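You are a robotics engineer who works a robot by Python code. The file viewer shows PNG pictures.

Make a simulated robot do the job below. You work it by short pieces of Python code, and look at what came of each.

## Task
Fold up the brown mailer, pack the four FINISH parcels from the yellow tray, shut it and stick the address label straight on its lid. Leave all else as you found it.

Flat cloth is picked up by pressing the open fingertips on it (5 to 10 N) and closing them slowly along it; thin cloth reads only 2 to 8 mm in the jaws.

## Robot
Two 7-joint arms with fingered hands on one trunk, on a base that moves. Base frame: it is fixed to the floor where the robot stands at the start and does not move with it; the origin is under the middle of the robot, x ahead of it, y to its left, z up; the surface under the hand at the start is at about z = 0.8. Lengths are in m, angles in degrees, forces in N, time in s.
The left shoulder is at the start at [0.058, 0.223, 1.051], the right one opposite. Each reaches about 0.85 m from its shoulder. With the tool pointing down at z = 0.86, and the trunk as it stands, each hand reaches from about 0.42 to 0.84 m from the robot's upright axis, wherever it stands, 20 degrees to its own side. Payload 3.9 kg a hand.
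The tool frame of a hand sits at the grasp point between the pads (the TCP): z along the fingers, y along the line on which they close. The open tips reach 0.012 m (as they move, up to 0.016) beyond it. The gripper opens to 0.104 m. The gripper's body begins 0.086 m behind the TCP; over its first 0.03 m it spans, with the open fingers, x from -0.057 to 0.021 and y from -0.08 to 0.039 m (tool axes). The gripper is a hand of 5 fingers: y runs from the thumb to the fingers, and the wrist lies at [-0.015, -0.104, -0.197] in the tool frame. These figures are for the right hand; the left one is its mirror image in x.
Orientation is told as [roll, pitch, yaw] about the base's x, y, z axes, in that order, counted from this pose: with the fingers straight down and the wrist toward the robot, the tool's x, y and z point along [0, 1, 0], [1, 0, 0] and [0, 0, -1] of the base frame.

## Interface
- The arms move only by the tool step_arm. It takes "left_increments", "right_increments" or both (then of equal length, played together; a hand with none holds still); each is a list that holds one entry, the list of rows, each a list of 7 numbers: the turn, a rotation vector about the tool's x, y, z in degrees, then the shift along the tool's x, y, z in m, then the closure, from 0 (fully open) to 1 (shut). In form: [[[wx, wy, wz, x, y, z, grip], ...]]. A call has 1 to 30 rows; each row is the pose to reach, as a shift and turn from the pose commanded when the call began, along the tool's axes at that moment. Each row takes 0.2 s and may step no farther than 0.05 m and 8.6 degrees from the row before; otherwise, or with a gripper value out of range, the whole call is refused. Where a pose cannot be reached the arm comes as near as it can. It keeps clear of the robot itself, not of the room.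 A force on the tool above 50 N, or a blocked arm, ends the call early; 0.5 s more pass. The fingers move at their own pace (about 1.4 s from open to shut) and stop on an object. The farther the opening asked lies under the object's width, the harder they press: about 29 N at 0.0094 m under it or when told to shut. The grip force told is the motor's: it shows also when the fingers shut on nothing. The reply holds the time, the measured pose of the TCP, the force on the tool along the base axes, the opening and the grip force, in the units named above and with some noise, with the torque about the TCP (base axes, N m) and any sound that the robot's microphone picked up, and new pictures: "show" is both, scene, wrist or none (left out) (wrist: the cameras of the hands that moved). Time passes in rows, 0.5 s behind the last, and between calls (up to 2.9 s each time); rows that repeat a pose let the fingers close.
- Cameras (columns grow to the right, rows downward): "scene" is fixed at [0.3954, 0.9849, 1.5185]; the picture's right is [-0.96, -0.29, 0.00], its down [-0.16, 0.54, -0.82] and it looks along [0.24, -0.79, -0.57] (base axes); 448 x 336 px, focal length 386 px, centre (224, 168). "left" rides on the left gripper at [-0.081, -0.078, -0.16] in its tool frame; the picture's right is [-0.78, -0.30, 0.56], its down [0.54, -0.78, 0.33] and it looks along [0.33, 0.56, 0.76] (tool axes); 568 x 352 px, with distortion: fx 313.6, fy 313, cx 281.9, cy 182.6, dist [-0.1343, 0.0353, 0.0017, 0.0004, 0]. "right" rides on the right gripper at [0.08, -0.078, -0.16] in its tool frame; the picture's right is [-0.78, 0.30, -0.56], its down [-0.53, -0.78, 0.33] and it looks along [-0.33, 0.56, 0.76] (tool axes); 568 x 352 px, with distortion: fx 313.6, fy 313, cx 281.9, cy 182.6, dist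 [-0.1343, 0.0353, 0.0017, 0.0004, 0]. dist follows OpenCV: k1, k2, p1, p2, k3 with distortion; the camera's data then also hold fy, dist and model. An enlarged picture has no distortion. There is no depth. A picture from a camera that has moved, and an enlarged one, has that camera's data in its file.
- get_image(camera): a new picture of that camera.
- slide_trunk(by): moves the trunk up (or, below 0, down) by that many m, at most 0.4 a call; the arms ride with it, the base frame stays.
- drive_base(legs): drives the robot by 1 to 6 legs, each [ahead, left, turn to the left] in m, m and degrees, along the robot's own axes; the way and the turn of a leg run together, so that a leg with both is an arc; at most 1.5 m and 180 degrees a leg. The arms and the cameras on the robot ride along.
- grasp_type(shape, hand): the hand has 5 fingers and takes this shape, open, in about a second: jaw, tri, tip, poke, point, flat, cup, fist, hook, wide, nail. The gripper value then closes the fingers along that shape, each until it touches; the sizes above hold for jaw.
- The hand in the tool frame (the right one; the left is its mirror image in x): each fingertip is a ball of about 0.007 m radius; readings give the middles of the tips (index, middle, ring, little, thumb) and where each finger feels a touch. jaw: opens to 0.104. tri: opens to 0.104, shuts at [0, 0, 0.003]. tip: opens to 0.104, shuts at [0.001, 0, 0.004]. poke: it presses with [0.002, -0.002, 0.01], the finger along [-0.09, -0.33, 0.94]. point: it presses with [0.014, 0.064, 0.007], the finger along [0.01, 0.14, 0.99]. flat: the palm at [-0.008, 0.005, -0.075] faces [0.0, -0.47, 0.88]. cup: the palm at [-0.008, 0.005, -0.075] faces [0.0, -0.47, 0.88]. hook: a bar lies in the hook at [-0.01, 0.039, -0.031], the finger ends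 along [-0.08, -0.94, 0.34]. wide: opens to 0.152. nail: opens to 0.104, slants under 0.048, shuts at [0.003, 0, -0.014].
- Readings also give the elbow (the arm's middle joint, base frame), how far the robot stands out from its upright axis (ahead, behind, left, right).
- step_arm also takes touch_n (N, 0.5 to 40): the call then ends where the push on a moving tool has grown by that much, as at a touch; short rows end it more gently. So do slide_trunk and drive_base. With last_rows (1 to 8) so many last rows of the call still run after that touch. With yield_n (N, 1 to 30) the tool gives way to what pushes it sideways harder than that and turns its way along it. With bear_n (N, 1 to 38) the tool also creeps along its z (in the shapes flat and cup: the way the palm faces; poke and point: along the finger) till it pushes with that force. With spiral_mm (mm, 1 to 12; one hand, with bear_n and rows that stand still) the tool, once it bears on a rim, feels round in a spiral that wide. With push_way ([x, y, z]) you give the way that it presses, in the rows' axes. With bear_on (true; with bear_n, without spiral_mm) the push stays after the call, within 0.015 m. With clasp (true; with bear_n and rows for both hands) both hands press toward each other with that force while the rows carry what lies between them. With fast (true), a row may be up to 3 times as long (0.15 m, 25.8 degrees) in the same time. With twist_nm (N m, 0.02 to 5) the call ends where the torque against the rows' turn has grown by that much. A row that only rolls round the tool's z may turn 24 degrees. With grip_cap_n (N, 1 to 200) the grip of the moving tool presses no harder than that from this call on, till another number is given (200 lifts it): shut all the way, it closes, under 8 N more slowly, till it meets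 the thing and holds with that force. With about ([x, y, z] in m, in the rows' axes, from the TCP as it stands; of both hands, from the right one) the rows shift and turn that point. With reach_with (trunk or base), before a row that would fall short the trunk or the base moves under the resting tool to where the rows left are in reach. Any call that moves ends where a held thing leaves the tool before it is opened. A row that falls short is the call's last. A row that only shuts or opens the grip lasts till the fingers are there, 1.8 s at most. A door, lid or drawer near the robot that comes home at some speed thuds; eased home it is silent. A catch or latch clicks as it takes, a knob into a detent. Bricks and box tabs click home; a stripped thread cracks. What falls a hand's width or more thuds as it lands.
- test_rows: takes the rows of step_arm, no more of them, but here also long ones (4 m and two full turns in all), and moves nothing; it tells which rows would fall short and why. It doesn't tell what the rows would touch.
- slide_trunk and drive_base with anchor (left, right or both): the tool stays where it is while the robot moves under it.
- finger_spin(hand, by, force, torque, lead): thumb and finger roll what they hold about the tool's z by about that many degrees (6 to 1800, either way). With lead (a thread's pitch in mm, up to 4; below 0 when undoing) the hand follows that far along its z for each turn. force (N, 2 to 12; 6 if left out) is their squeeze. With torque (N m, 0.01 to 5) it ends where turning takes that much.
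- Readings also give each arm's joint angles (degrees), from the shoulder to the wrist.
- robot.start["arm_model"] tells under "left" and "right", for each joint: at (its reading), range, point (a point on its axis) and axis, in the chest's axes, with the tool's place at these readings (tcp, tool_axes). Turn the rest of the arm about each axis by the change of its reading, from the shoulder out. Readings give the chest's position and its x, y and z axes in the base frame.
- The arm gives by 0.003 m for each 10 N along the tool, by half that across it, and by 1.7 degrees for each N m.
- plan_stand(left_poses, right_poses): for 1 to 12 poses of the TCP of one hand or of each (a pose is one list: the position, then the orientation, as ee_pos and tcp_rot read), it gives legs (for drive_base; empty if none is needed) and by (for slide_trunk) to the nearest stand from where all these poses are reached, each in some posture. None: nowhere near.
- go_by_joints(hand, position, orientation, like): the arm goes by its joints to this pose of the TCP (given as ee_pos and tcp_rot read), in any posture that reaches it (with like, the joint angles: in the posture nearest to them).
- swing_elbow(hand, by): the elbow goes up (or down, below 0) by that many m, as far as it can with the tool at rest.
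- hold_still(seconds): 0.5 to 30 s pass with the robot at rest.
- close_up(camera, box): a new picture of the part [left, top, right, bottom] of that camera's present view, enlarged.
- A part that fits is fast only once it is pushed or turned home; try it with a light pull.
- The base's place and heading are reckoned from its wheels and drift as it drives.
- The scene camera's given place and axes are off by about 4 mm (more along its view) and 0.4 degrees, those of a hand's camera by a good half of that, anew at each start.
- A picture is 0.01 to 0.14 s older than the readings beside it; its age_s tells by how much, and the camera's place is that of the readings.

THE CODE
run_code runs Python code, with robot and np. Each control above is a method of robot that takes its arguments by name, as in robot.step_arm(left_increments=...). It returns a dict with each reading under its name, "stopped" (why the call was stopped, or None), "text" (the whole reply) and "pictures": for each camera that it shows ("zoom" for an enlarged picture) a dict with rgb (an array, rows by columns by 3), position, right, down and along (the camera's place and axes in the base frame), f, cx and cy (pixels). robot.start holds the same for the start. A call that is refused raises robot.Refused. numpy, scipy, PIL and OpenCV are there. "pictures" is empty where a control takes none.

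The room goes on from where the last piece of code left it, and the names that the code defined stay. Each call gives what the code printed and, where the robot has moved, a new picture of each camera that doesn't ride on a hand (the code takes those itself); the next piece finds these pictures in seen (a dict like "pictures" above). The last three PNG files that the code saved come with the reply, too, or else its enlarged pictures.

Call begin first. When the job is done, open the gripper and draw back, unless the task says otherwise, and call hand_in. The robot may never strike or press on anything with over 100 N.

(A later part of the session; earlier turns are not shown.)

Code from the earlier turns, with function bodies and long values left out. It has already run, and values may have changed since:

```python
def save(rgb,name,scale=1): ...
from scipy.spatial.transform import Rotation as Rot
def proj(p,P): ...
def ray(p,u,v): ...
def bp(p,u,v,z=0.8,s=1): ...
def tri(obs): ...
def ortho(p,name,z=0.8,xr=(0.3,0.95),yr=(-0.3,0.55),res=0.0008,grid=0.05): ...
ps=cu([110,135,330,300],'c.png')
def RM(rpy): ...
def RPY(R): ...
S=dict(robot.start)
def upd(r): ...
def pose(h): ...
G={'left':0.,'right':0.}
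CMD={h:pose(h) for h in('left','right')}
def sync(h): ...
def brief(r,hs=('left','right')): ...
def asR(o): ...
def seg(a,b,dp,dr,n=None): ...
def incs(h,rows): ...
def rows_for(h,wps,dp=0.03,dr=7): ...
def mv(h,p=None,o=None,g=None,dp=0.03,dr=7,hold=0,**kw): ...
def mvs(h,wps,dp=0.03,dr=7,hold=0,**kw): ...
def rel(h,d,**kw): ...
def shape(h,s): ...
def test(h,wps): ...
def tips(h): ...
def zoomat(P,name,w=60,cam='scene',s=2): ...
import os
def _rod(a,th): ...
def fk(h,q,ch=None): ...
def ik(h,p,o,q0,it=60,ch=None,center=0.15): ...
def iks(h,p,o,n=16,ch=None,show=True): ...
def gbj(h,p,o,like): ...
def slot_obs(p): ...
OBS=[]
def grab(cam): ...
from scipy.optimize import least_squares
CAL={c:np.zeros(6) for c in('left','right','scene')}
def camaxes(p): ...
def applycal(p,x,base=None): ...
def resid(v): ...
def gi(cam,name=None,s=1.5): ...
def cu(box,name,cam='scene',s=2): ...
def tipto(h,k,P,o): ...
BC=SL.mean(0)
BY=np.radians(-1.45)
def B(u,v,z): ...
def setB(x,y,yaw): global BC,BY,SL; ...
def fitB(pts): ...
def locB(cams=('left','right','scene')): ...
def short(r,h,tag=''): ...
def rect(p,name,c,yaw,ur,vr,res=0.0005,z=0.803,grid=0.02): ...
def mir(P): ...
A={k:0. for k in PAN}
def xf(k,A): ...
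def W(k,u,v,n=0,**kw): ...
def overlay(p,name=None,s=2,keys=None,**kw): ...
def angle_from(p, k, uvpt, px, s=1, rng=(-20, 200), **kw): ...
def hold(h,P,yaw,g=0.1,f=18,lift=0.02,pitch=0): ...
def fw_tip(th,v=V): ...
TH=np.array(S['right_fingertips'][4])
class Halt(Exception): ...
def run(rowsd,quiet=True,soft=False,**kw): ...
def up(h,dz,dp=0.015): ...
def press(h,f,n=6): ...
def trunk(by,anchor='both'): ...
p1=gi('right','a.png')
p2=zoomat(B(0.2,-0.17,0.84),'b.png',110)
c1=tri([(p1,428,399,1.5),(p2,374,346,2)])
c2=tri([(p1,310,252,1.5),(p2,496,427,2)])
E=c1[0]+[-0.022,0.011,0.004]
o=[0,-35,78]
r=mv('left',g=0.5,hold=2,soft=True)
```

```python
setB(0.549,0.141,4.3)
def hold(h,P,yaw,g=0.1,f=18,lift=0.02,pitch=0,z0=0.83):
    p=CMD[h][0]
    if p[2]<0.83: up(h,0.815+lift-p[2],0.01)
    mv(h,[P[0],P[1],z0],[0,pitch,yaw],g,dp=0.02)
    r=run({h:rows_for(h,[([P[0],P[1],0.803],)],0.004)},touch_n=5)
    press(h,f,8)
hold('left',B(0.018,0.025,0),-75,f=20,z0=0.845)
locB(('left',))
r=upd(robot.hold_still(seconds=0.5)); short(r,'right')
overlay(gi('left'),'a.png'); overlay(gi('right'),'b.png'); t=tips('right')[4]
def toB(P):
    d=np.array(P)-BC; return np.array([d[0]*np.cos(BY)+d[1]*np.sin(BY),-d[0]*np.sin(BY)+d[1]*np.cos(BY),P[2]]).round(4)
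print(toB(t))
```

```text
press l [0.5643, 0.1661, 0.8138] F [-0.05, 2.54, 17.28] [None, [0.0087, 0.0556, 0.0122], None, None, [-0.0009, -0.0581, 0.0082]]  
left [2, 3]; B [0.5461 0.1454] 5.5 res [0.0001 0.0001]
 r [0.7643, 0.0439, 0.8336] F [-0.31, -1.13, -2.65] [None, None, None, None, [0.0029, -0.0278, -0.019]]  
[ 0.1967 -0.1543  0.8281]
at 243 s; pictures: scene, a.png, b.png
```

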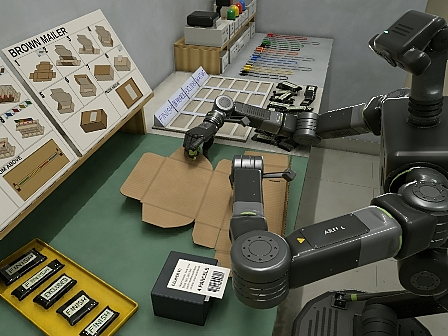

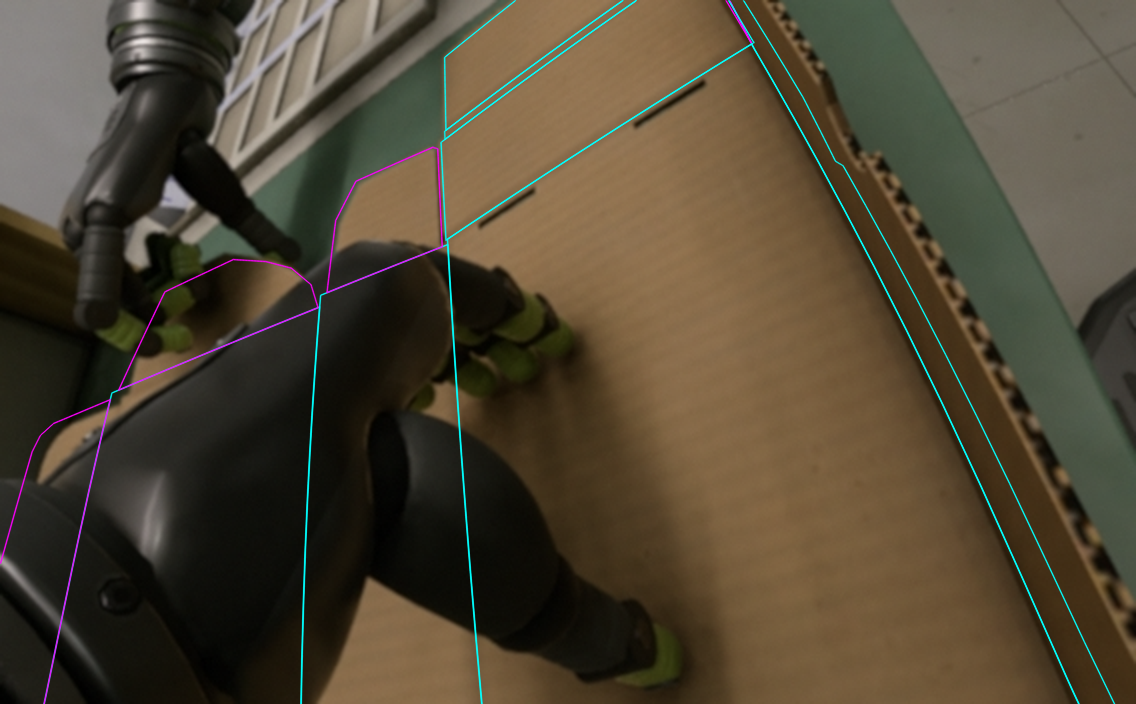

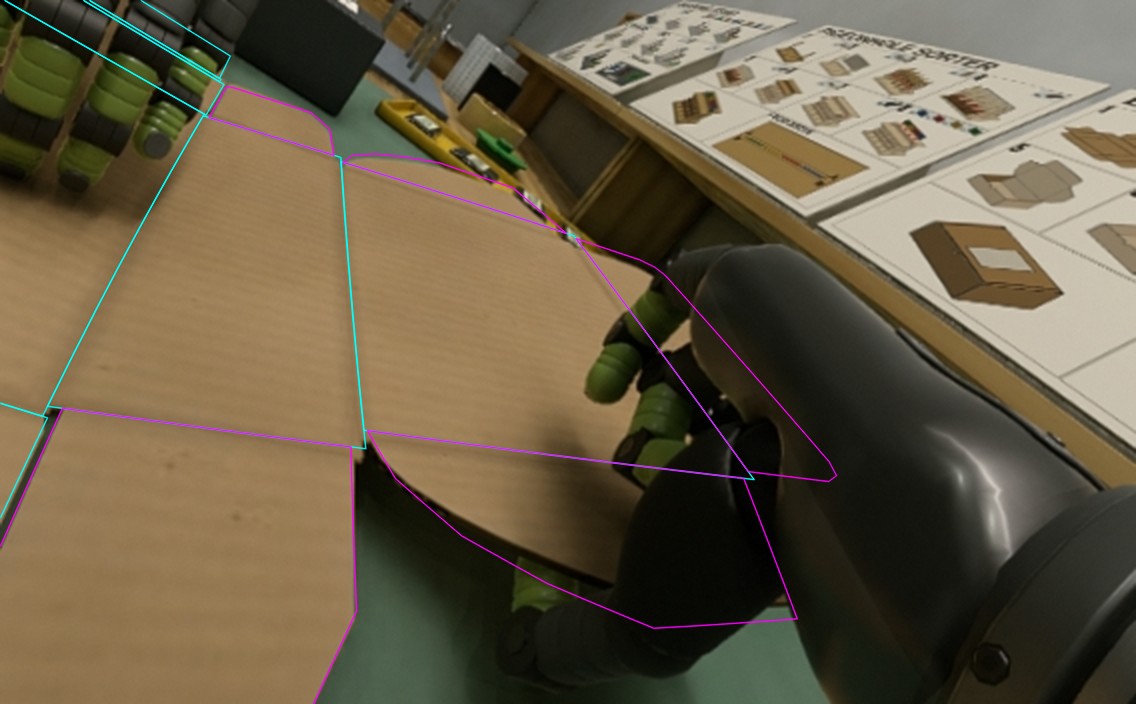

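```python
def arc_pose(h,piv_tool,P0,R0_,hinge,axis,ang,frac):
    Rr=_rod(axis,np.radians(ang)); Rq=_rod(axis,np.radians(ang*frac))@R0_
    tip=hinge+Rr@(P0+R0_@piv_tool-hinge); return tip-Rq@piv_tool,Rq
hK=B(0.079,0,0.8015); axK=-(B(0,1,0)-B(0,0,0))
P0,Ro=CMD['right']
wp=[arc_pose('right',TH,P0,Ro,hK,axK,a,0.85) for a in (10,20,30,40,52)]
test('right',wp)
for a,w in zip((10,20,30,40,52),wp):
    r=mv('right',w[0],w[1],dp=0.007,dr=3,hold=2); short(r,'right',13+a); print('    L',r['left_mean force'],r['left_touch'])
A['K']=62
overlay(gi('left'),'a.png'); overlay(gi('right'),'b.png');
```

```text
every row is in reach
right fingertips at the last pose, as now bent (base frame): [[0.672, 0.05, 0.945], [0.667, 0.002, 0.947], [0.675, -0.009, 0.96], [0.678, -0.017, 0.97], [0.689, 0.003, 0.91]]
23 r [0.7585, 0.0454, 0.8593] F [-0.59, -1.17, -3.17] [None, None, None, None, [0.0027, -0.027, -0.0185]]  
    L [-2.06, 2.3, 21.3] [[-0.0061, 0.05, 0.0102], [0.0084, 0.0564, 0.0102], None, None, [-0.0009, -0.0554, 0.0092]]
t=246 stop=stopped in row 2 (right hand): the arm was blocked (forearm on something outside); the commanded pose is now the measured one
 R p=[0.7586, 0.044, 0.8647] r=[-12.4, -37.3, 85.1] F=[0.9, -0.1, -3.6] op=0.0465 gf=0.1
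  | left_touch: [-, [0.0098, 0.0572, 0.0118], -, -, [-0.0011, -0.0525, 0.0112]]
  | right_touch: [-, -, -, -, [0.0025, -0.0256, -0.0183]]
  | right joints allow a turn about the tool's z of: [220.0, -110.0]
  | the right forearm leant on something, up to 57 N
  | hardest press of base, trunk or arm so far: 55 N
  | stops so far: 1
  | stopped in row 2 (right hand): the arm was blocked (forearm on something outside); the commanded pose is now the measured one
Traceback (most recent call last):
  File "code41", line 10, in <module>
    r=mv('right',w[0],w[1],dp=0.007,dr=3,hold=2); short(r,'right',13+a); print('    L',r['left_mean force'],r['left_touch'])
  File "code6", line 47, in mv
    return run({h:rows},**kw)
  File "code37", line 18, in run
    if bad and not expected and not soft: raise Halt()
                                          ^^^^^^^^^^^^
Halt
at 246 s; hardest press of base, trunk or arm so far: 55 N; pictures: scene
```

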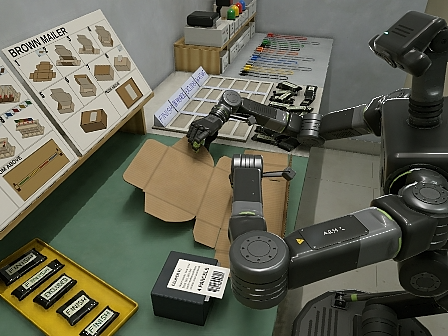

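```python
print(S['right_elbow'],S['right_joint angles']); print(fk('right',S['right_joint angles'])[2].round(3))
cu([220,60,400,195],'a.png'); 
save(robot.start['pictures']['scene']['rgb'][60:195,220:400],'b.png',5)
```

```text
[0.4296, -0.2215, 0.8636] [60.6, 27.5, -27.4, 72.8, 105.0, -68.1, -70.3]
[[ 0.194 -0.008  1.04 ]
 [ 0.194 -0.078  1.04 ]
 [ 0.261 -0.123  0.984]
 [ 0.432 -0.222  0.865]
 [ 0.528 -0.208  0.885]
 [ 0.713 -0.156  0.958]
 [ 0.727 -0.105  0.944]]
at 246 s; hardest press of base, trunk or arm so far: 55 N; pictures: a.png, b.png
```

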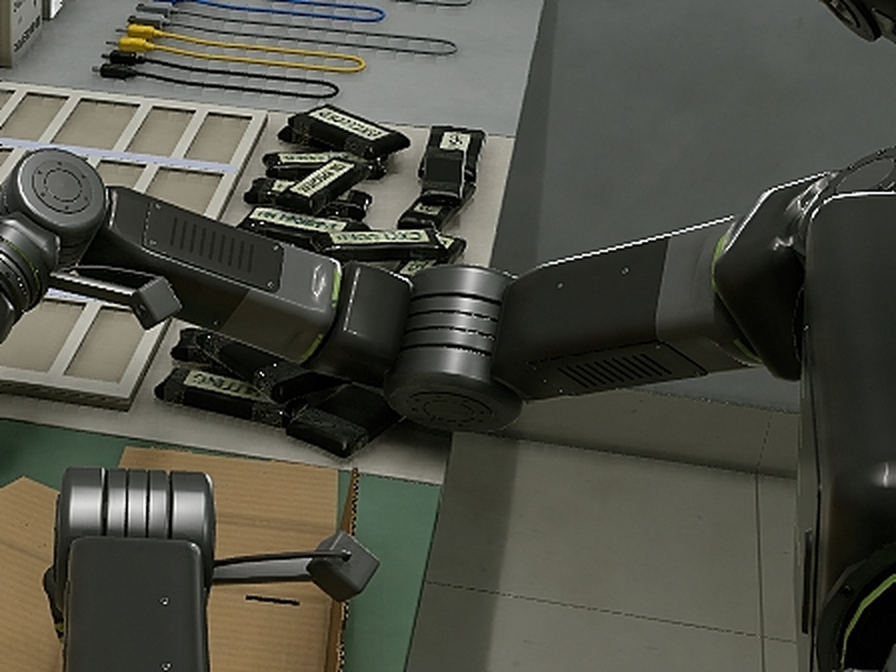

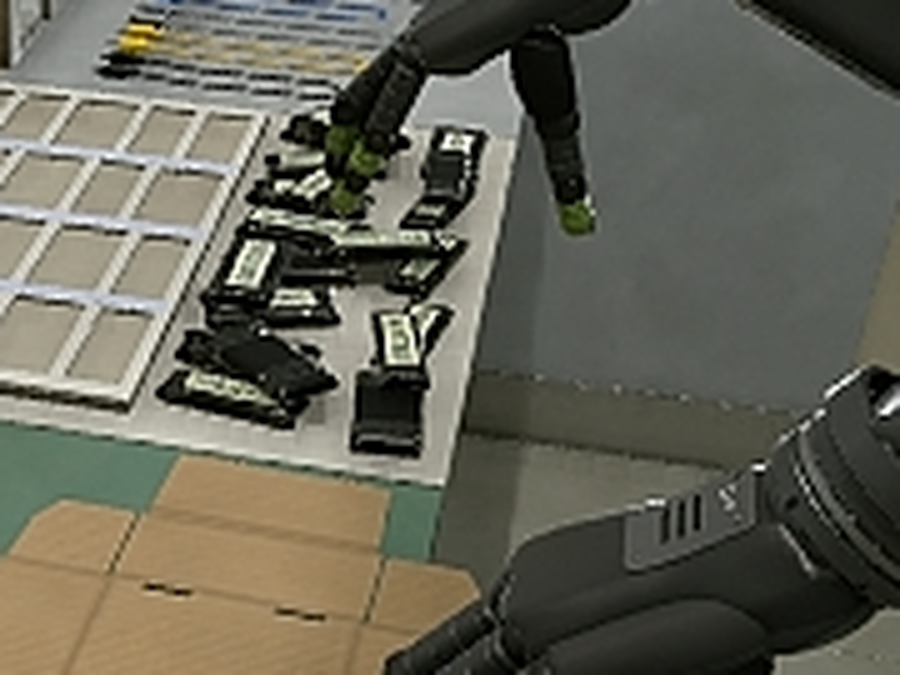

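```python
def elbow(h,by):
    r=upd(robot.swing_elbow(hand=h,by=by)); print('elbow',h,S[h+'_elbow'],S[h+'_joint angles'],r['stopped']); return r
r=elbow('right',0.16); print(r['text'])
pz=cu([245,75,335,165],'a.png')
```

```text
elbow right [0.4421, -0.2896, 0.9999] [91.4, 43.2, -90.4, 73.1, 163.0, -44.3, -96.7] None
clock: 247.9
left_ee_pos: [0.564, 0.166, 0.8152]
left_tcp_rot: [0.0, -1.1, -74.9]
left_wrist_force: [0.2, 0.0, 4.4]
left_torque: [-0.04, -0.08, -0.02]
left_opening: 0.0934
left_grasp_force: 2.0
left_shape: jaw
left_fingertips: [[-0.0052, 0.0521, 0.0037], [0.0114, 0.0532, 0.004], [0.0271, 0.0556, 0.0002], [0.0432, 0.0515, -0.0156], [-0.0004, -0.0504, 0.0035]]
left_touch: [-, [0.01, 0.0553, 0.0119], -, -, [0.0001, -0.0508, 0.0103]]
left_joint angles: [97.4, 40.4, -92.0, 116.5, 84.8, -49.4, 1.9]
left_elbow: [0.4575, 0.5649, 1.0268]
right_ee_pos: [0.7592, 0.0421, 0.8625]
right_tcp_rot: [-12.0, -37.6, 84.9]
right_wrist_force: [1.1, -0.4, -2.3]
right_torque: [0.06, -0.02, -0.01]
right_opening: 0.0467
right_grasp_force: 0.1
right_shape: nail
right_fingertips: [[0.0007, 0.03, -0.0137], [-0.0082, -0.0037, -0.0467], [-0.0245, -0.0068, -0.0549], [-0.0357, -0.0084, -0.062], [0.0013, -0.0311, -0.0153]]
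right_touch: [-, -, -, -, [0.0027, -0.0273, -0.0182]]
right_joint angles: [91.4, 43.2, -90.4, 73.1, 163.0, -44.3, -96.7]
right_elbow: [0.4421, -0.2896, 0.9999]
right hand out of reach, approached as far as the arm can: row 1
the right forearm leant on something, up to 37 N
trunk travel left (down, up): [-0.166, 0.226]
robot x, y, heading: [0.1303, 0.1437, -0.0]
stands out: [0.671, 0.426, 0.483, 0.498]
chest position: [0.1578, 0.1428, 1.0473]
chest axes: [[0.9832, -0.0006, -0.1825], [0.0007, 1.0, 0.0006], [0.1825, -0.0007, 0.9832]]
hardest press of base, trunk or arm so far: 55 N
stops so far: 1
at 248 s; hardest press of base, trunk or arm so far: 55 N; pictures: scene, a.png
```

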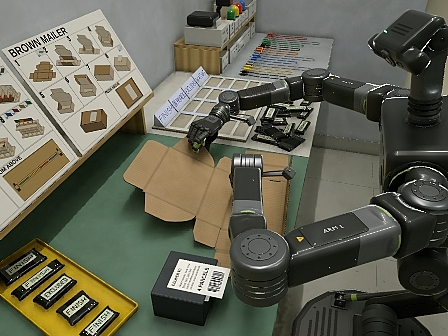

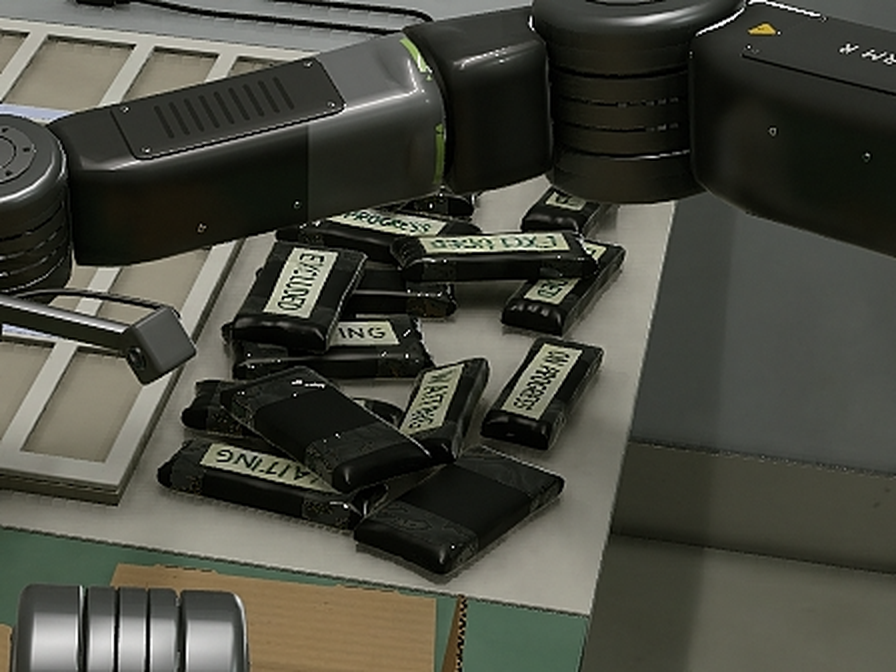

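```python
sync('right');sync('left'); press('left',20,8)
SC0=applycal(robot.start['pictures']['scene'],CAL['scene']); SC1=applycal(OBS[2][1],CAL['scene']); SCz=applycal(ps,CAL['scene'])
kw=dict(z=0.822,xr=(0.40,0.70),yr=(-0.45,-0.10),res=0.0006,grid=0.05)
ims=[ortho(SC0,'t.png',**kw),ortho(SC1,'t.png',**kw),ortho(SCz,'t.png',**kw),ortho(pz,'t.png',**kw)]
save(np.vstack([np.hstack(ims[:2]),np.hstack(ims[2:])]),'a.png')
PR0=applycal(robot.start['pictures']['right'],CAL['right']) if 'right' in robot.start['pictures'] else None
ims=[ortho(applycal(p,CAL[c]),'t.png',**kw) for c,p,o_ in OBS if c!='scene']
save(np.vstack([np.hstack(ims[i:i+4]) for i in(0,4,8)]),'b.png',0.5); os.remove('t.png')
```

```text
press l [0.5654, 0.163, 0.8135] F [-0.13, -0.01, 17.19] [None, [0.0078, 0.0524, 0.0106], None, None, [-0.0018, -0.059, 0.0089]]
at 250 s; hardest press of base, trunk or arm so far: 55 N; pictures: scene, a.png, b.png
```

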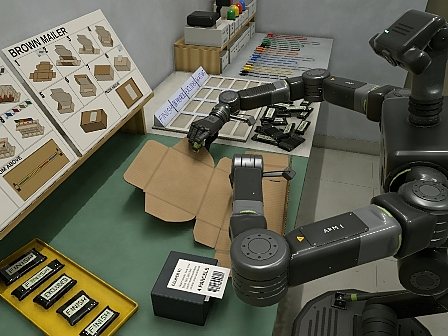

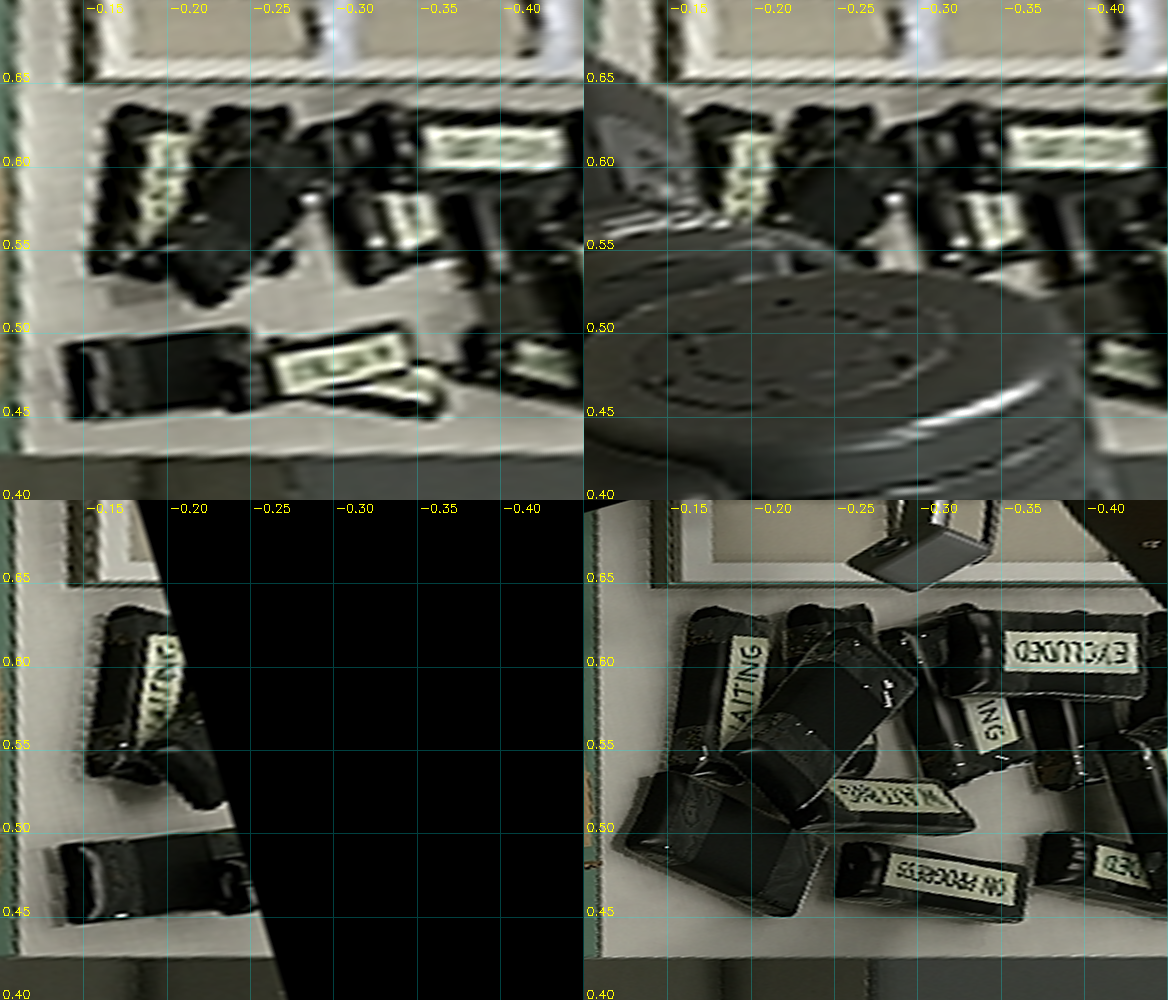

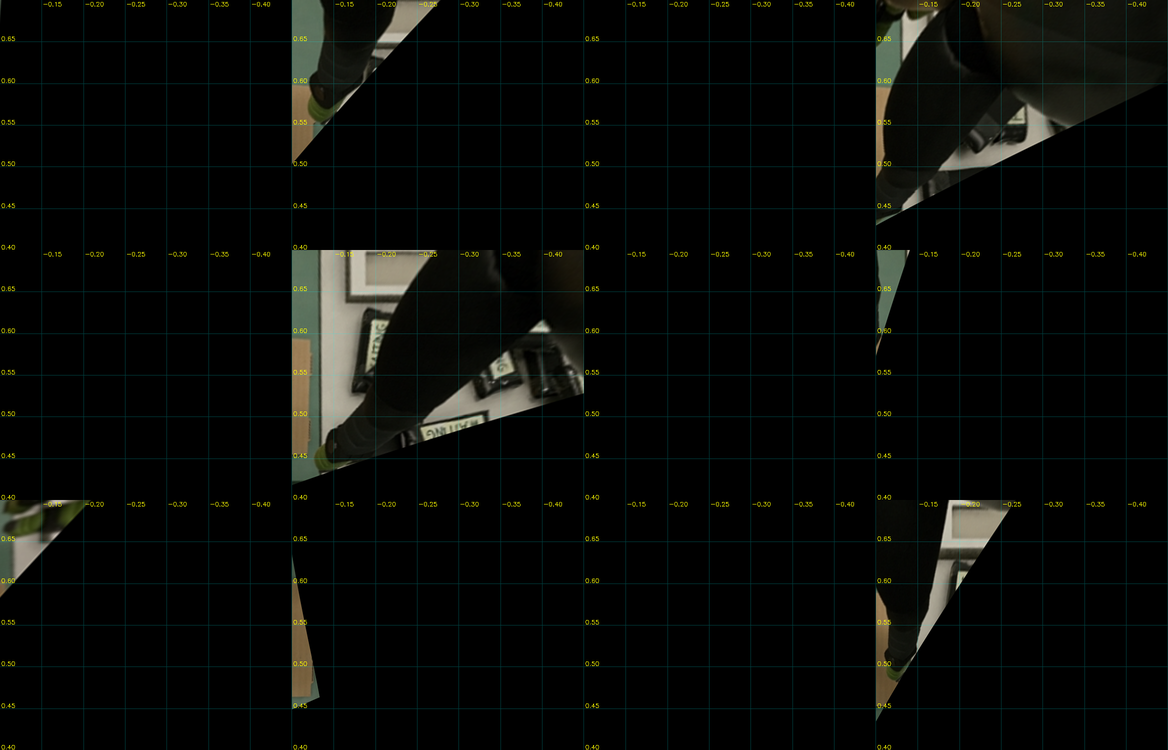

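```python
def swivel(h,q,ch=None):
    pts=fk(h,q,ch)[2]; s,e,w=pts[1],pts[3],pts[5]; a=(w-s)/np.linalg.norm(w-s); d=np.array([0,0,-1.]); d-=a*(d@a); d/=np.linalg.norm(d)
    v=e-s; v-=a*(v@a); return np.degrees(np.arctan2(np.cross(d,v)@a,d@v))
def predict(h,rows,q=None):
    q=np.array(S[h+'_joint angles'] if q is None else q,float); out=[]
    for p,R,g in rows:
        q,e,m=ik(h,p,R,q,it=10,center=0.1); pts=fk(h,q)[2]; out.append((q.copy(),e,m,pts[3],pts[5]))
    return out
def plan(h,wps,q=None,dp=0.02,dr=6,start=None):
    if start is None: rows=rows_for(h,wps,dp,dr)
    else:
        sv=CMD[h]; CMD[h]=(np.array(start[0],float),asR(start[1])); rows=rows_for(h,wps,dp,dr); CMD[h]=sv
    o=predict(h,rows,q)
    i=int(np.argmin([x[2] for x in o]))
    print('plan',h,'err %.4f'%max(x[1] for x in o),'margin %.0f at %d/%d'%(o[i][2],i,len(o)),o[i][0].round().astype(int).tolist(),'elbow zmin %.3f'%min(x[3][2] for x in o),'wrist zmin %.3f'%min(x[4][2] for x in o),'end q',o[-1][0].round().astype(int).tolist(),'elbow',o[-1][3].round(2))
    return o
EZ=0.935
def run(rowsd,quiet=True,soft=False,chunk=None,guard=True,**kw):
    n=max(len(v) for v in rowsd.values())
    rowsd={h:v+[v[-1]]*(n-len(v)) for h,v in rowsd.items()}
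    risky=False
    for h,v in rowsd.items():
        o=predict(h,v); m=min(x[2] for x in o); e=max(x[1] for x in o); ez=min([x[3][2] for x in o if x[3][0]>0.33]+[2])
        if guard and (e>0.004 or ez<EZ or m<2):
            i=int(np.argmin([x[2] for x in o])); print('GUARD',h,'err %.4f margin %.0f elbow z %.3f'%(e,m,ez),o[i][0].round()); raise Halt()
        if m<22 or ez<0.99: risky=True
    ch=chunk or (5 if risky and 'bear_n' not in kw else 30); i=0
    while i<n:
        j=min(n,i+ch)
        if n-j<=3 and n-i<=30: j=n
        a={h+'_increments':incs(h,v[i:j]) for h,v in rowsd.items()}
        r=upd(robot.step_arm(**a,**kw))
        sh='out of reach' in r['text'] or 'short by' in r['text']
        bad=r['stopped'] or sh
        for h,v in rowsd.items():
            p,R,g=v[j-1]; G[h]=g
            if bad or 'bear_n' in kw or 'yield_n' in kw or 'reach_with' in kw: sync(h)
            else: CMD[h]=(np.array(p),R)
        if bad: break
        for h in rowsd:
            E=S[h+'_elbow']
            if guard and E[0]>0.33 and E[2]<EZ: print('ELBOW LOW',h,E,S[h+'_joint angles']); raise Halt()
        i=j
    expected=('touch_n' in kw and r['stopped'] and 'as much as was asked' in r['stopped'] and not sh)
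    if not quiet or (bad and not expected): brief(r,list(rowsd))
    if bad and not expected and not soft: raise Halt()
    return r
locB(('left',)); hK=B(0.079,0,0.8015); axK=-(B(0,1,0)-B(0,0,0))
P0,Ro=CMD['right']; print(toB(tips('right')[4]))
for fr in (0,-0.2,0.2):
    plan('right',[arc_pose('right',TH,P0,Ro,hK,axK,a,fr) for a in (10,20,30)])
```

```text
left [2, 3]; B [0.5444 0.1452] 5.43 res [0.0003 0.0003]
[ 0.1933 -0.155   0.854 ]
plan right err 0.0000 margin 14 at 0/6 [85, 43, -78, 74, 150, -46, -88] elbow zmin 0.935 wrist zmin 0.964 end q [72, 45, -52, 86, 126, -51, -67] elbow [ 0.41 -0.3   0.93]
plan right err 0.0000 margin 14 at 0/6 [86, 43, -79, 74, 150, -47, -87] elbow zmin 0.942 wrist zmin 0.965 end q [75, 44, -54, 83, 126, -54, -62] elbow [ 0.42 -0.3   0.94]
plan right err 0.0000 margin 14 at 0/6 [85, 43, -78, 75, 150, -46, -89] elbow zmin 0.927 wrist zmin 0.963 end q [69, 46, -50, 89, 126, -49, -72] elbow [ 0.41 -0.31  0.93]
at 250 s; hardest press of base, trunk or arm so far: 55 N; pictures: none, as the robot has not moved
```

```python
for i in range(2):
    trunk(0.035); print(S['right_elbow'],S['right_joint angles'],S['left_wrist_force'])
P0,Ro=CMD['right']
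for fr in (0,-0.2):
    plan('right',[arc_pose('right',TH,P0,Ro,hK,axK,a,fr) for a in (10,20,30)])
```

```text
trunk None [0.1423, 0.1426, 1.0837] [-0.201, 0.191]
[0.4395, -0.2726, 1.0152] [83.9, 39.1, -88.8, 65.2, 163.5, -47.4, -101.5] [-0.8, 0.6, 22.2]
trunk None [0.1288, 0.1418, 1.1195] [-0.236, 0.156]
[0.4361, -0.2515, 1.033] [77.2, 34.7, -86.9, 56.7, 163.7, -50.8, -106.0] [-1.5, -0.3, 22.0]
plan right err 0.0000 margin 14 at 0/6 [72, 35, -74, 59, 150, -52, -98] elbow zmin 0.967 wrist zmin 0.962 end q [59, 37, -47, 75, 123, -55, -78] elbow [ 0.39 -0.27  0.97]
plan right err 0.0000 margin 14 at 0/6 [72, 35, -74, 59, 150, -52, -97] elbow zmin 0.975 wrist zmin 0.963 end q [61, 37, -50, 72, 123, -58, -73] elbow [ 0.4  -0.27  0.98]
at 252 s; hardest press of base, trunk or arm so far: 55 N; pictures: scene
```

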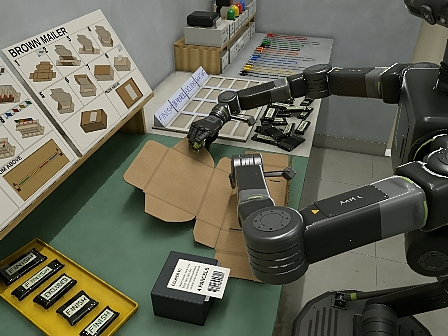

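```python
press('left',20,4)
for a in (8,16,24,30):
    w=arc_pose('right',TH,P0,Ro,hK,axK,a,0.0)
    r=mv('right',w[0],w[1],dp=0.006,dr=3,hold=2); short(r,'right',26+a); print('    ',S['right_elbow'],S['right_joint angles'])
A['K']=52
overlay(gi('left'),'a.png'); overlay(gi('right'),'b.png');
```

```text
press l [0.5656, 0.1628, 0.8128] F [-1.25, -0.06, 20.14] [None, [0.0085, 0.0528, 0.0107], None, None, [-0.0015, -0.0601, 0.0096]]  
34 r [0.7504, 0.0415, 0.8773] F [1.1, -0.67, -2.27] [None, None, None, None, [0.0044, -0.0266, -0.0172]]  
     [0.4293, -0.2596, 1.031] [75.9, 37.2, -82.0, 61.7, 157.8, -49.5, -101.2]
42 r [0.7392, 0.0406, 0.891] F [0.29, 0.85, -4.26] [None, None, None, [-0.0397, -0.0059, -0.0442], [0.0043, -0.0276, -0.0178]]  
     [0.4149, -0.2746, 1.0253] [73.9, 39.5, -77.0, 66.8, 151.9, -48.5, -96.3]
50 r [0.7275, 0.0384, 0.9037] F [2.66, 0.07, -4.54] [None, None, None, [-0.0402, -0.0069, -0.0453], [0.0032, -0.028, -0.0163]]  
     [0.4087, -0.2847, 1.0182] [71.8, 41.7, -72.2, 71.9, 146.5, -47.7, -91.8]
56 r [0.7188, 0.0394, 0.91] F [3.6, -0.7, -6.02] [None, None, None, [-0.0392, -0.0063, -0.0464], [0.0037, -0.0271, -0.0161]]  
     [0.3988, -0.2898, 1.0117] [69.1, 43.1, -67.2, 75.8, 141.1, -47.7, -87.7]
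at 258 s; hardest press of base, trunk or arm so far: 55 N; pictures: scene, a.png, b.png
```

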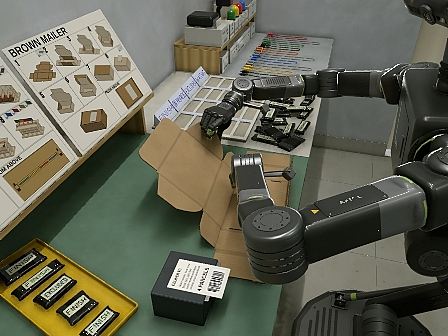

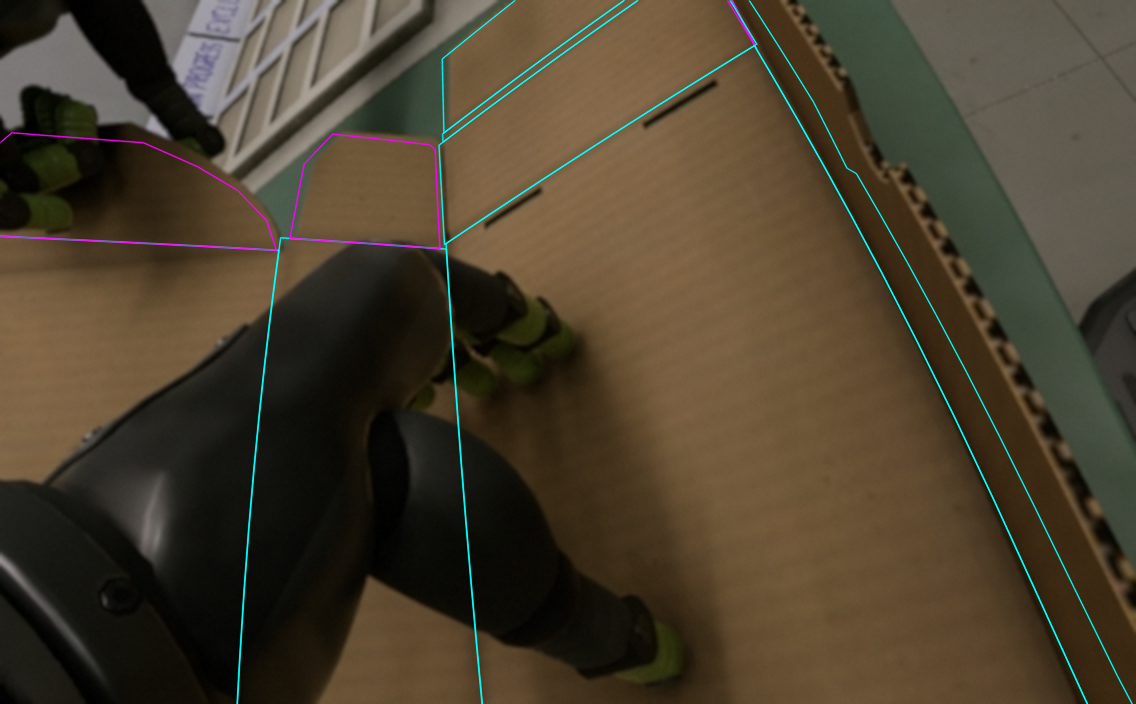

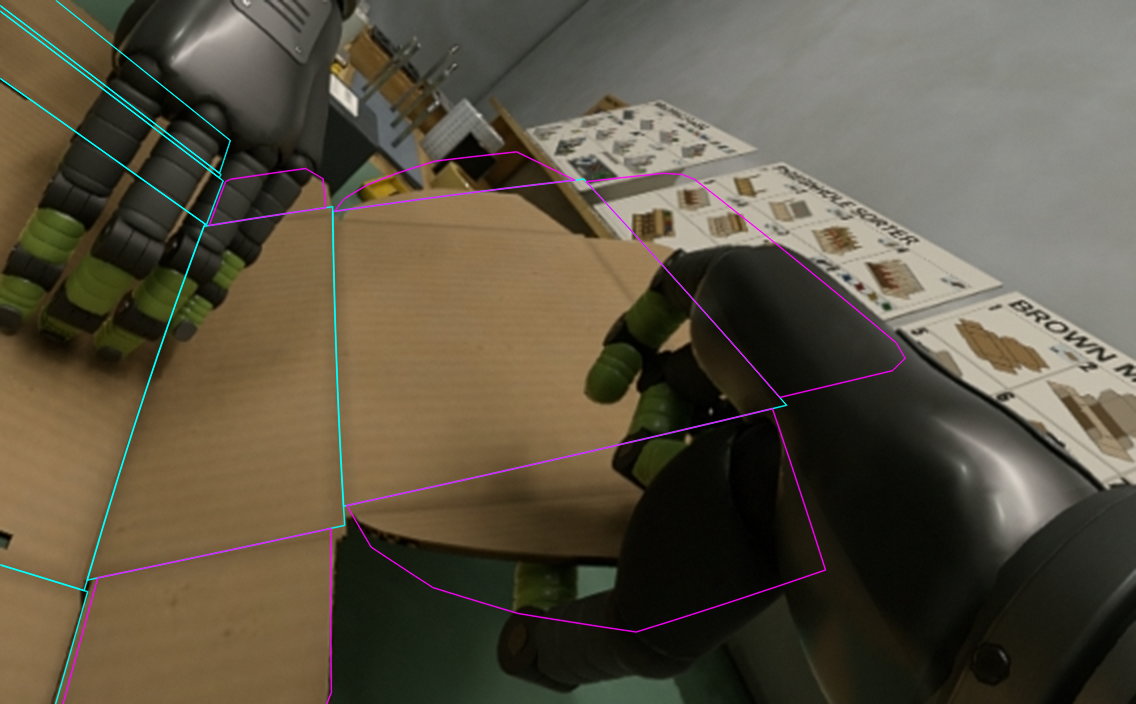

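```python
for a in (20,10,0,-4):
    w=arc_pose('right',TH,P0,Ro,hK,axK,a,0.0)
    r=mv('right',w[0],w[1],dp=0.006,dr=3,hold=2); short(r,'right',26+a); print('    ',S['right_elbow'])
rel('right',[0,-0.035,0],dp=0.008)
mv('right',[0.70,-0.09,0.95],[0,-25,70])
print(S['right_elbow'],S['right_joint angles'])
A['K']=24
overlay(gi('left'),'a.png'); overlay(gi('right'),'b.png');
IP=np.array([0.0133,0.0595,0.0019])
for th,oo in((25,[0,-25,85]),(90,[0,-25,98]),(128,[0,-25,90])):
    iks('right',tipto('right',IP,W('lid',0.195,-0.14,-0.01,K=th),oo).round(3),oo)
```

```text
46 r [0.7332, 0.0396, 0.8977] F [0.35, -2.18, -3.63] [None, None, None, [-0.0394, -0.0061, -0.0445], [0.005, -0.0259, -0.0174]]  
     [0.4114, -0.2739, 1.0078]
36 r [0.7473, 0.042, 0.8805] F [0.45, -1.16, -1.01] [None, None, None, None, [0.0044, -0.0259, -0.0173]]  
     [0.4178, -0.2577, 0.9983]
26 r [0.7575, 0.0426, 0.8625] F [0.3, -0.16, -0.18] [None, None, None, None, [0.0026, -0.026, -0.0196]]  
     [0.4252, -0.2409, 0.9885]
22 r [0.7617, 0.0437, 0.8552] F [-0.13, 0.1, 0.08] None  
     [0.4289, -0.2328, 0.9863]
[0.36, -0.3377, 1.062] [76.1, 55.2, -65.5, 76.7, 130.0, -60.0, -63.8]
right [ 0.754 -0.032  0.818] [0, -25, 85]
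    [77, 25, -79, 27, -37, 78, 81] margin 25 elbow [ 0.46 -0.2   1.03]
    [67, 18, -27, 27, 94, -88, -93] margin 25 elbow [ 0.45 -0.18  0.99]
    [86, 0, 120, 27, 123, 97, 61] margin 18 elbow [ 0.49 -0.1   1.06]
    [75, -1, 73, 27, -8, -103, -109] margin 12 elbow [ 0.48 -0.1   1.01]
    [89, 20, -140, 27, -158, -76, -112] margin 6 elbow [ 0.48 -0.19  1.07]
right [ 0.667 -0.038  0.894] [0, -25, 98]
    [82, 43, -83, 62, -35, 78, 90] margin 37 elbow [ 0.42 -0.29  1.06]
    [63, 35, -42, 62, 115, -91, -79] margin 24 elbow [ 0.41 -0.26  0.99]
    [106, -8, 135, 62, 94, 109, 38] margin 6 elbow [ 0.49 -0.05  1.17]
    [105, -9, 131, 62, -82, -112, -142] margin 3 elbow [ 0.49 -0.05  1.16]
    [110, 32, -146, 62, -164, -73, -117] margin 0 elbow [ 0.44 -0.25  1.18]
right [ 0.586 -0.047  0.876] [0, -25, 90]
    [74, 61, -80, 92, -39, 59, 98] margin 52 elbow [ 0.33 -0.36  1.06]
    [41, 46, -28, 92, 112, -80, -66] margin 35 elbow [ 0.32 -0.31  0.94]
    [-58, 135, 25, 92, 18, 53, 56] margin 8 elbow [ 0.39 -0.31  1.21]
    [115, -11, 140, 92, -90, -104, -159] margin 7 elbow [ 0.48 -0.04  1.21]
    [115, -10, 141, 92, 89, 102, 21] margin 6 elbow [ 0.48 -0.04  1.22]
at 268 s; hardest press of base, trunk or arm so far: 55 N; pictures: scene, a.png, b.png
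```

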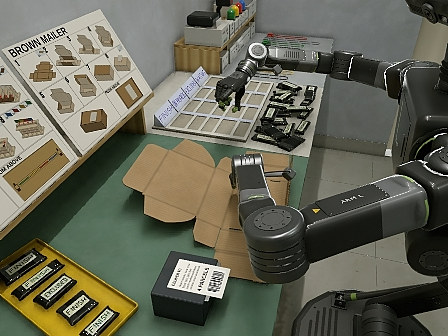

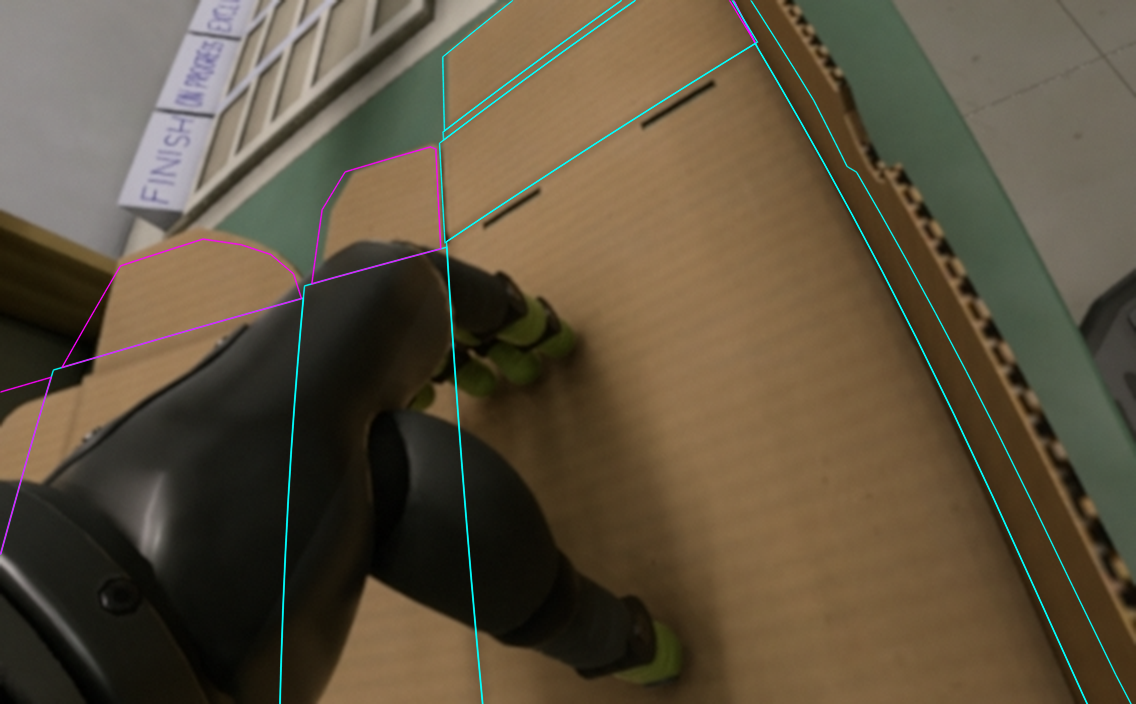

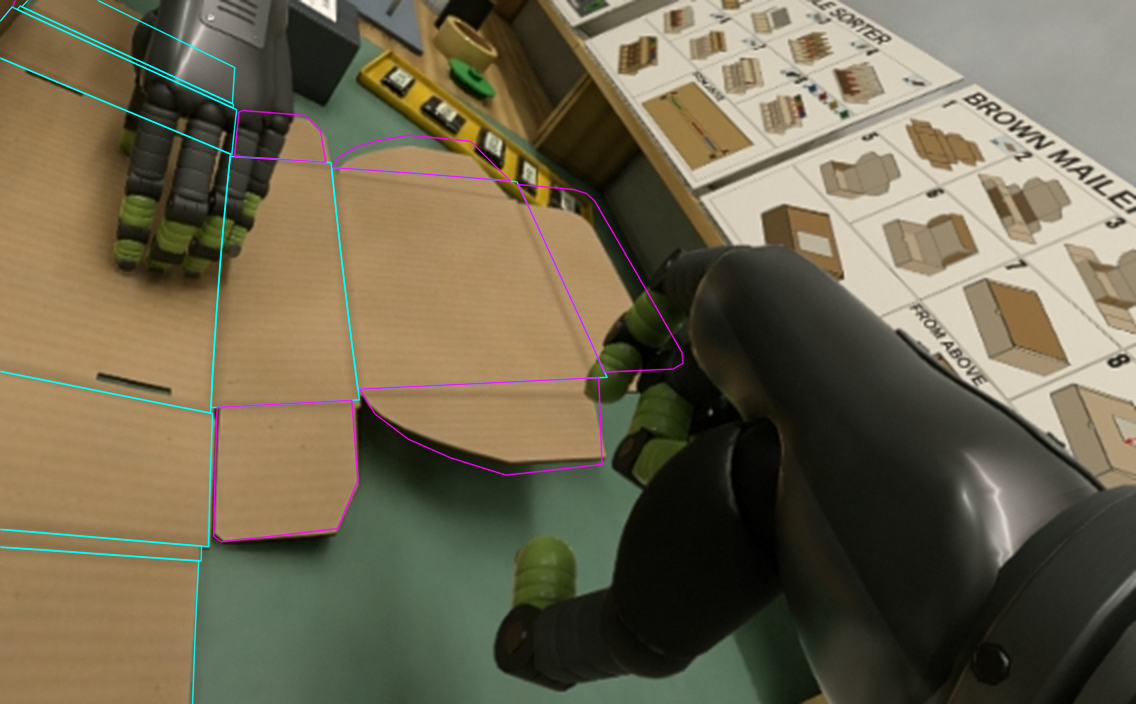

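```python
A['K']=23;A['lid']=-4;A['wR']=12;A['F']=82
def dragto(h,x,y,yaw,f=8,dp=0.006):
    P,R=CMD[h]; Rz=Rot.from_euler('z',np.radians(yaw)-BY).as_matrix()
    T=np.array([x,y,BC[2]])+Rz@(P-BC)
    r=run({h:rows_for(h,[(T,Rz@R)],dp,1.5)},bear_n=f,bear_on=True); short(r,h,'drag'); setB(x,y,yaw); return r
press('left',8,5)
dragto('left',0.503,0.140,-0.5)
locB(('left','right'))
overlay(gi('left'),'a.png');
```

```text
press l [0.5649, 0.1646, 0.814] F [-1.2, -0.03, 10.69] [None, [0.0094, 0.0553, 0.0116], None, None, [0.0001, -0.0527, 0.0098]]  
drag l [0.5272, 0.1586, 0.8118] F [2.6, 0.6, 8.5] [None, [0.0079, 0.0562, 0.0117], None, None, [0.0028, -0.0526, 0.0084]]  
left []; right []; not found
at 271 s; hardest press of base, trunk or arm so far: 55 N; pictures: scene, a.png
```

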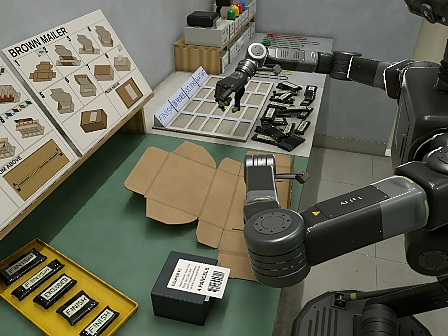

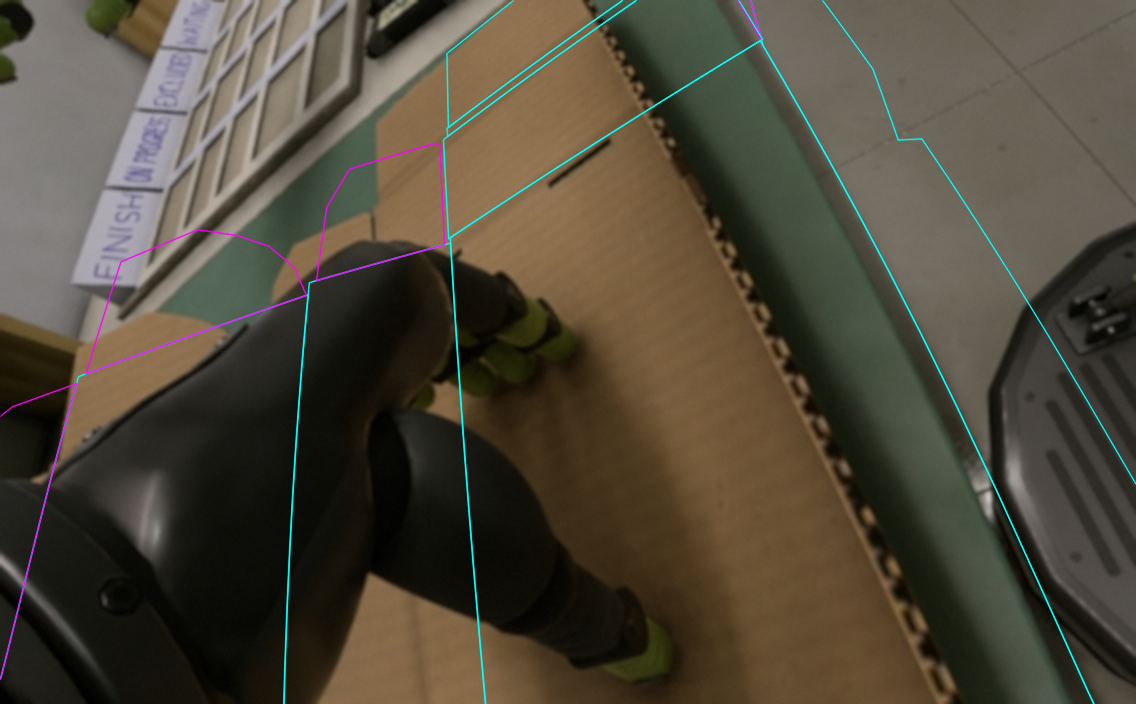

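```python
up('left',0.006,0.003)
setB(0.54,0.145,2); locB(('left','right'))
overlay(gi('left'),'a.png');
print(toB(tips('left')[0]),toB(tips('left')[4]))
```

```text
t=272 stop=stopped in row 2 (left hand): the held thing left the tool; the commanded pose is now the measured one
 L p=[0.525, 0.1589, 0.8152] r=[0.0, -0.9, -80.6] F=[-0.3, 0.3, 0.2] op=0.0951 gf=0.1
  | left joints allow a turn about the tool's z of: [180.0, -150.0]
  | hardest press of base, trunk or arm so far: 55 N
  | stops so far: 1
  | stopped in row 2 (left hand): the held thing left the tool; the commanded pose is now the measured one
left [3]; right [2]; B [0.5291 0.1394] 10.72 res [0.0007 0.0007]
[-0.0061 -0.0357  0.8143] [0.0031 0.0724 0.8138]
at 273 s; hardest press of base, trunk or arm so far: 55 N; pictures: scene, a.png
```

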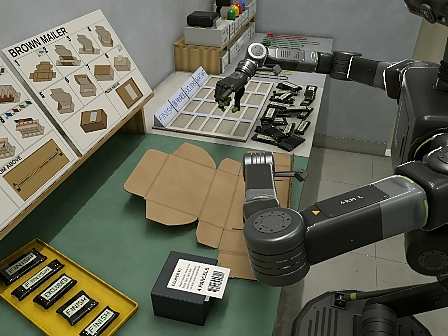

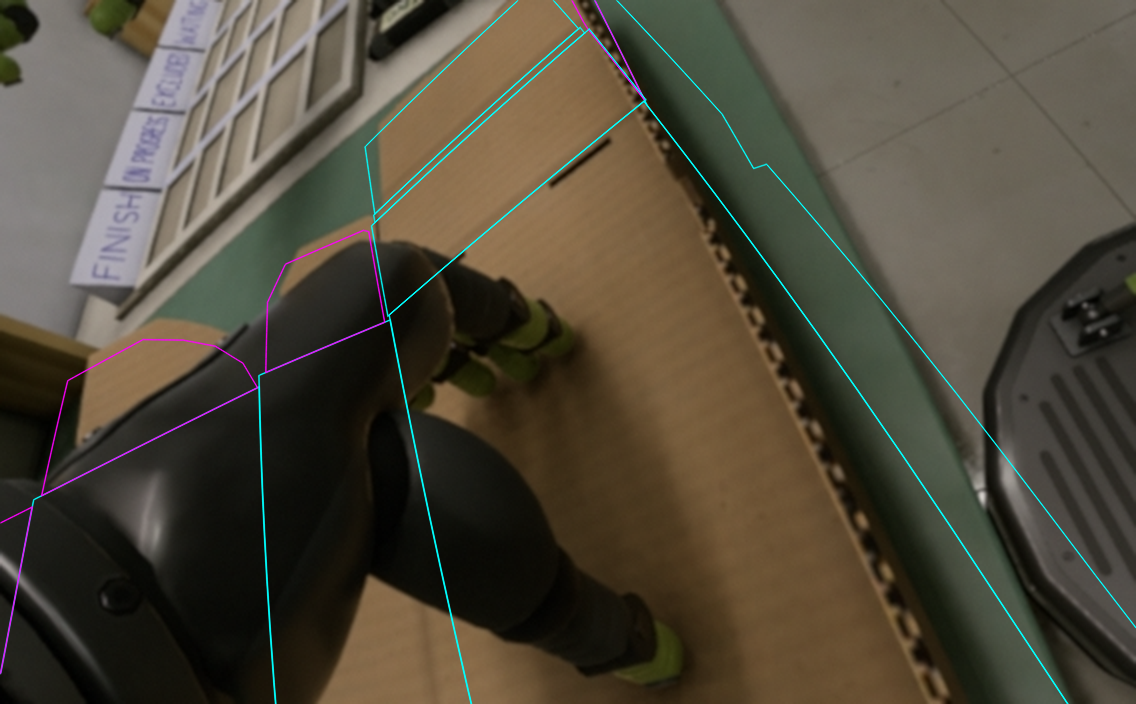

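```python
def fit(obs,free=(),pose_free=True,show=True):
    # obs: (pic, scale, panel, (u,v[,n]) or ((u,v),(u,v)) segment, (px,py))
    x0=[BC[0],BC[1],np.degrees(BY)]+[A[k] for k in free]
    def f(x):
        if pose_free: setB(*x[:3])
        for k,a in zip(free,x[3:]): A[k]=a
        e=[]
        for p,s,k,uv,px in obs:
            q=(np.array(px)+.5)/s-.5; R,t=xf(k,A)
            if np.ndim(uv)==2:
                P=np.linspace(uv[0],uv[1],40); P=np.c_[P,np.zeros(40)] if P.shape[1]==2 else P; Q=proj(p,P@R.T+t); i=min(38,np.argmin(np.linalg.norm(Q-q,axis=1))); d=Q[i+1]-Q[i]; d/=np.linalg.norm(d)
                sc=np.linalg.norm(P[i]@R.T+t-p['position'])/p['f']*1000; e+=[(d[0]*(q-Q[i])[1]-d[1]*(q-Q[i])[0])*sc,0]
            else:
                P=R@np.array(list(uv)+[0]*(3-len(uv)))+t; e+=list((proj(p,P)-q)*np.linalg.norm(P-p['position'])/p['f']*1000)
        return np.r_[e,(np.array(x)-x0)*np.r_[10,10,0.02,[0.005]*len(free)]]
    sol=least_squares(f,x0,x_scale=[.001,.001,.5]+[1]*len(free),diff_step=None); e=f(sol.x)
    if show: print('fit B',BC[:2].round(4),round(np.degrees(BY),2),{k:round(A[k],1) for k in free},'res mm',np.linalg.norm(e[:2*len(obs)].reshape(-1,2),axis=1).round(1))
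mv('left',[0.55,0.20,0.86],[0,0,-75]); mv('left',[0.56,0.24,0.94],[0,5,-65])
setB(0.535,0.143,6); locB(('left',)); overlay(gi('left'),'a.png');
```

```text
left [0]; not found
at 275 s; hardest press of base, trunk or arm so far: 55 N; pictures: scene, a.png
```

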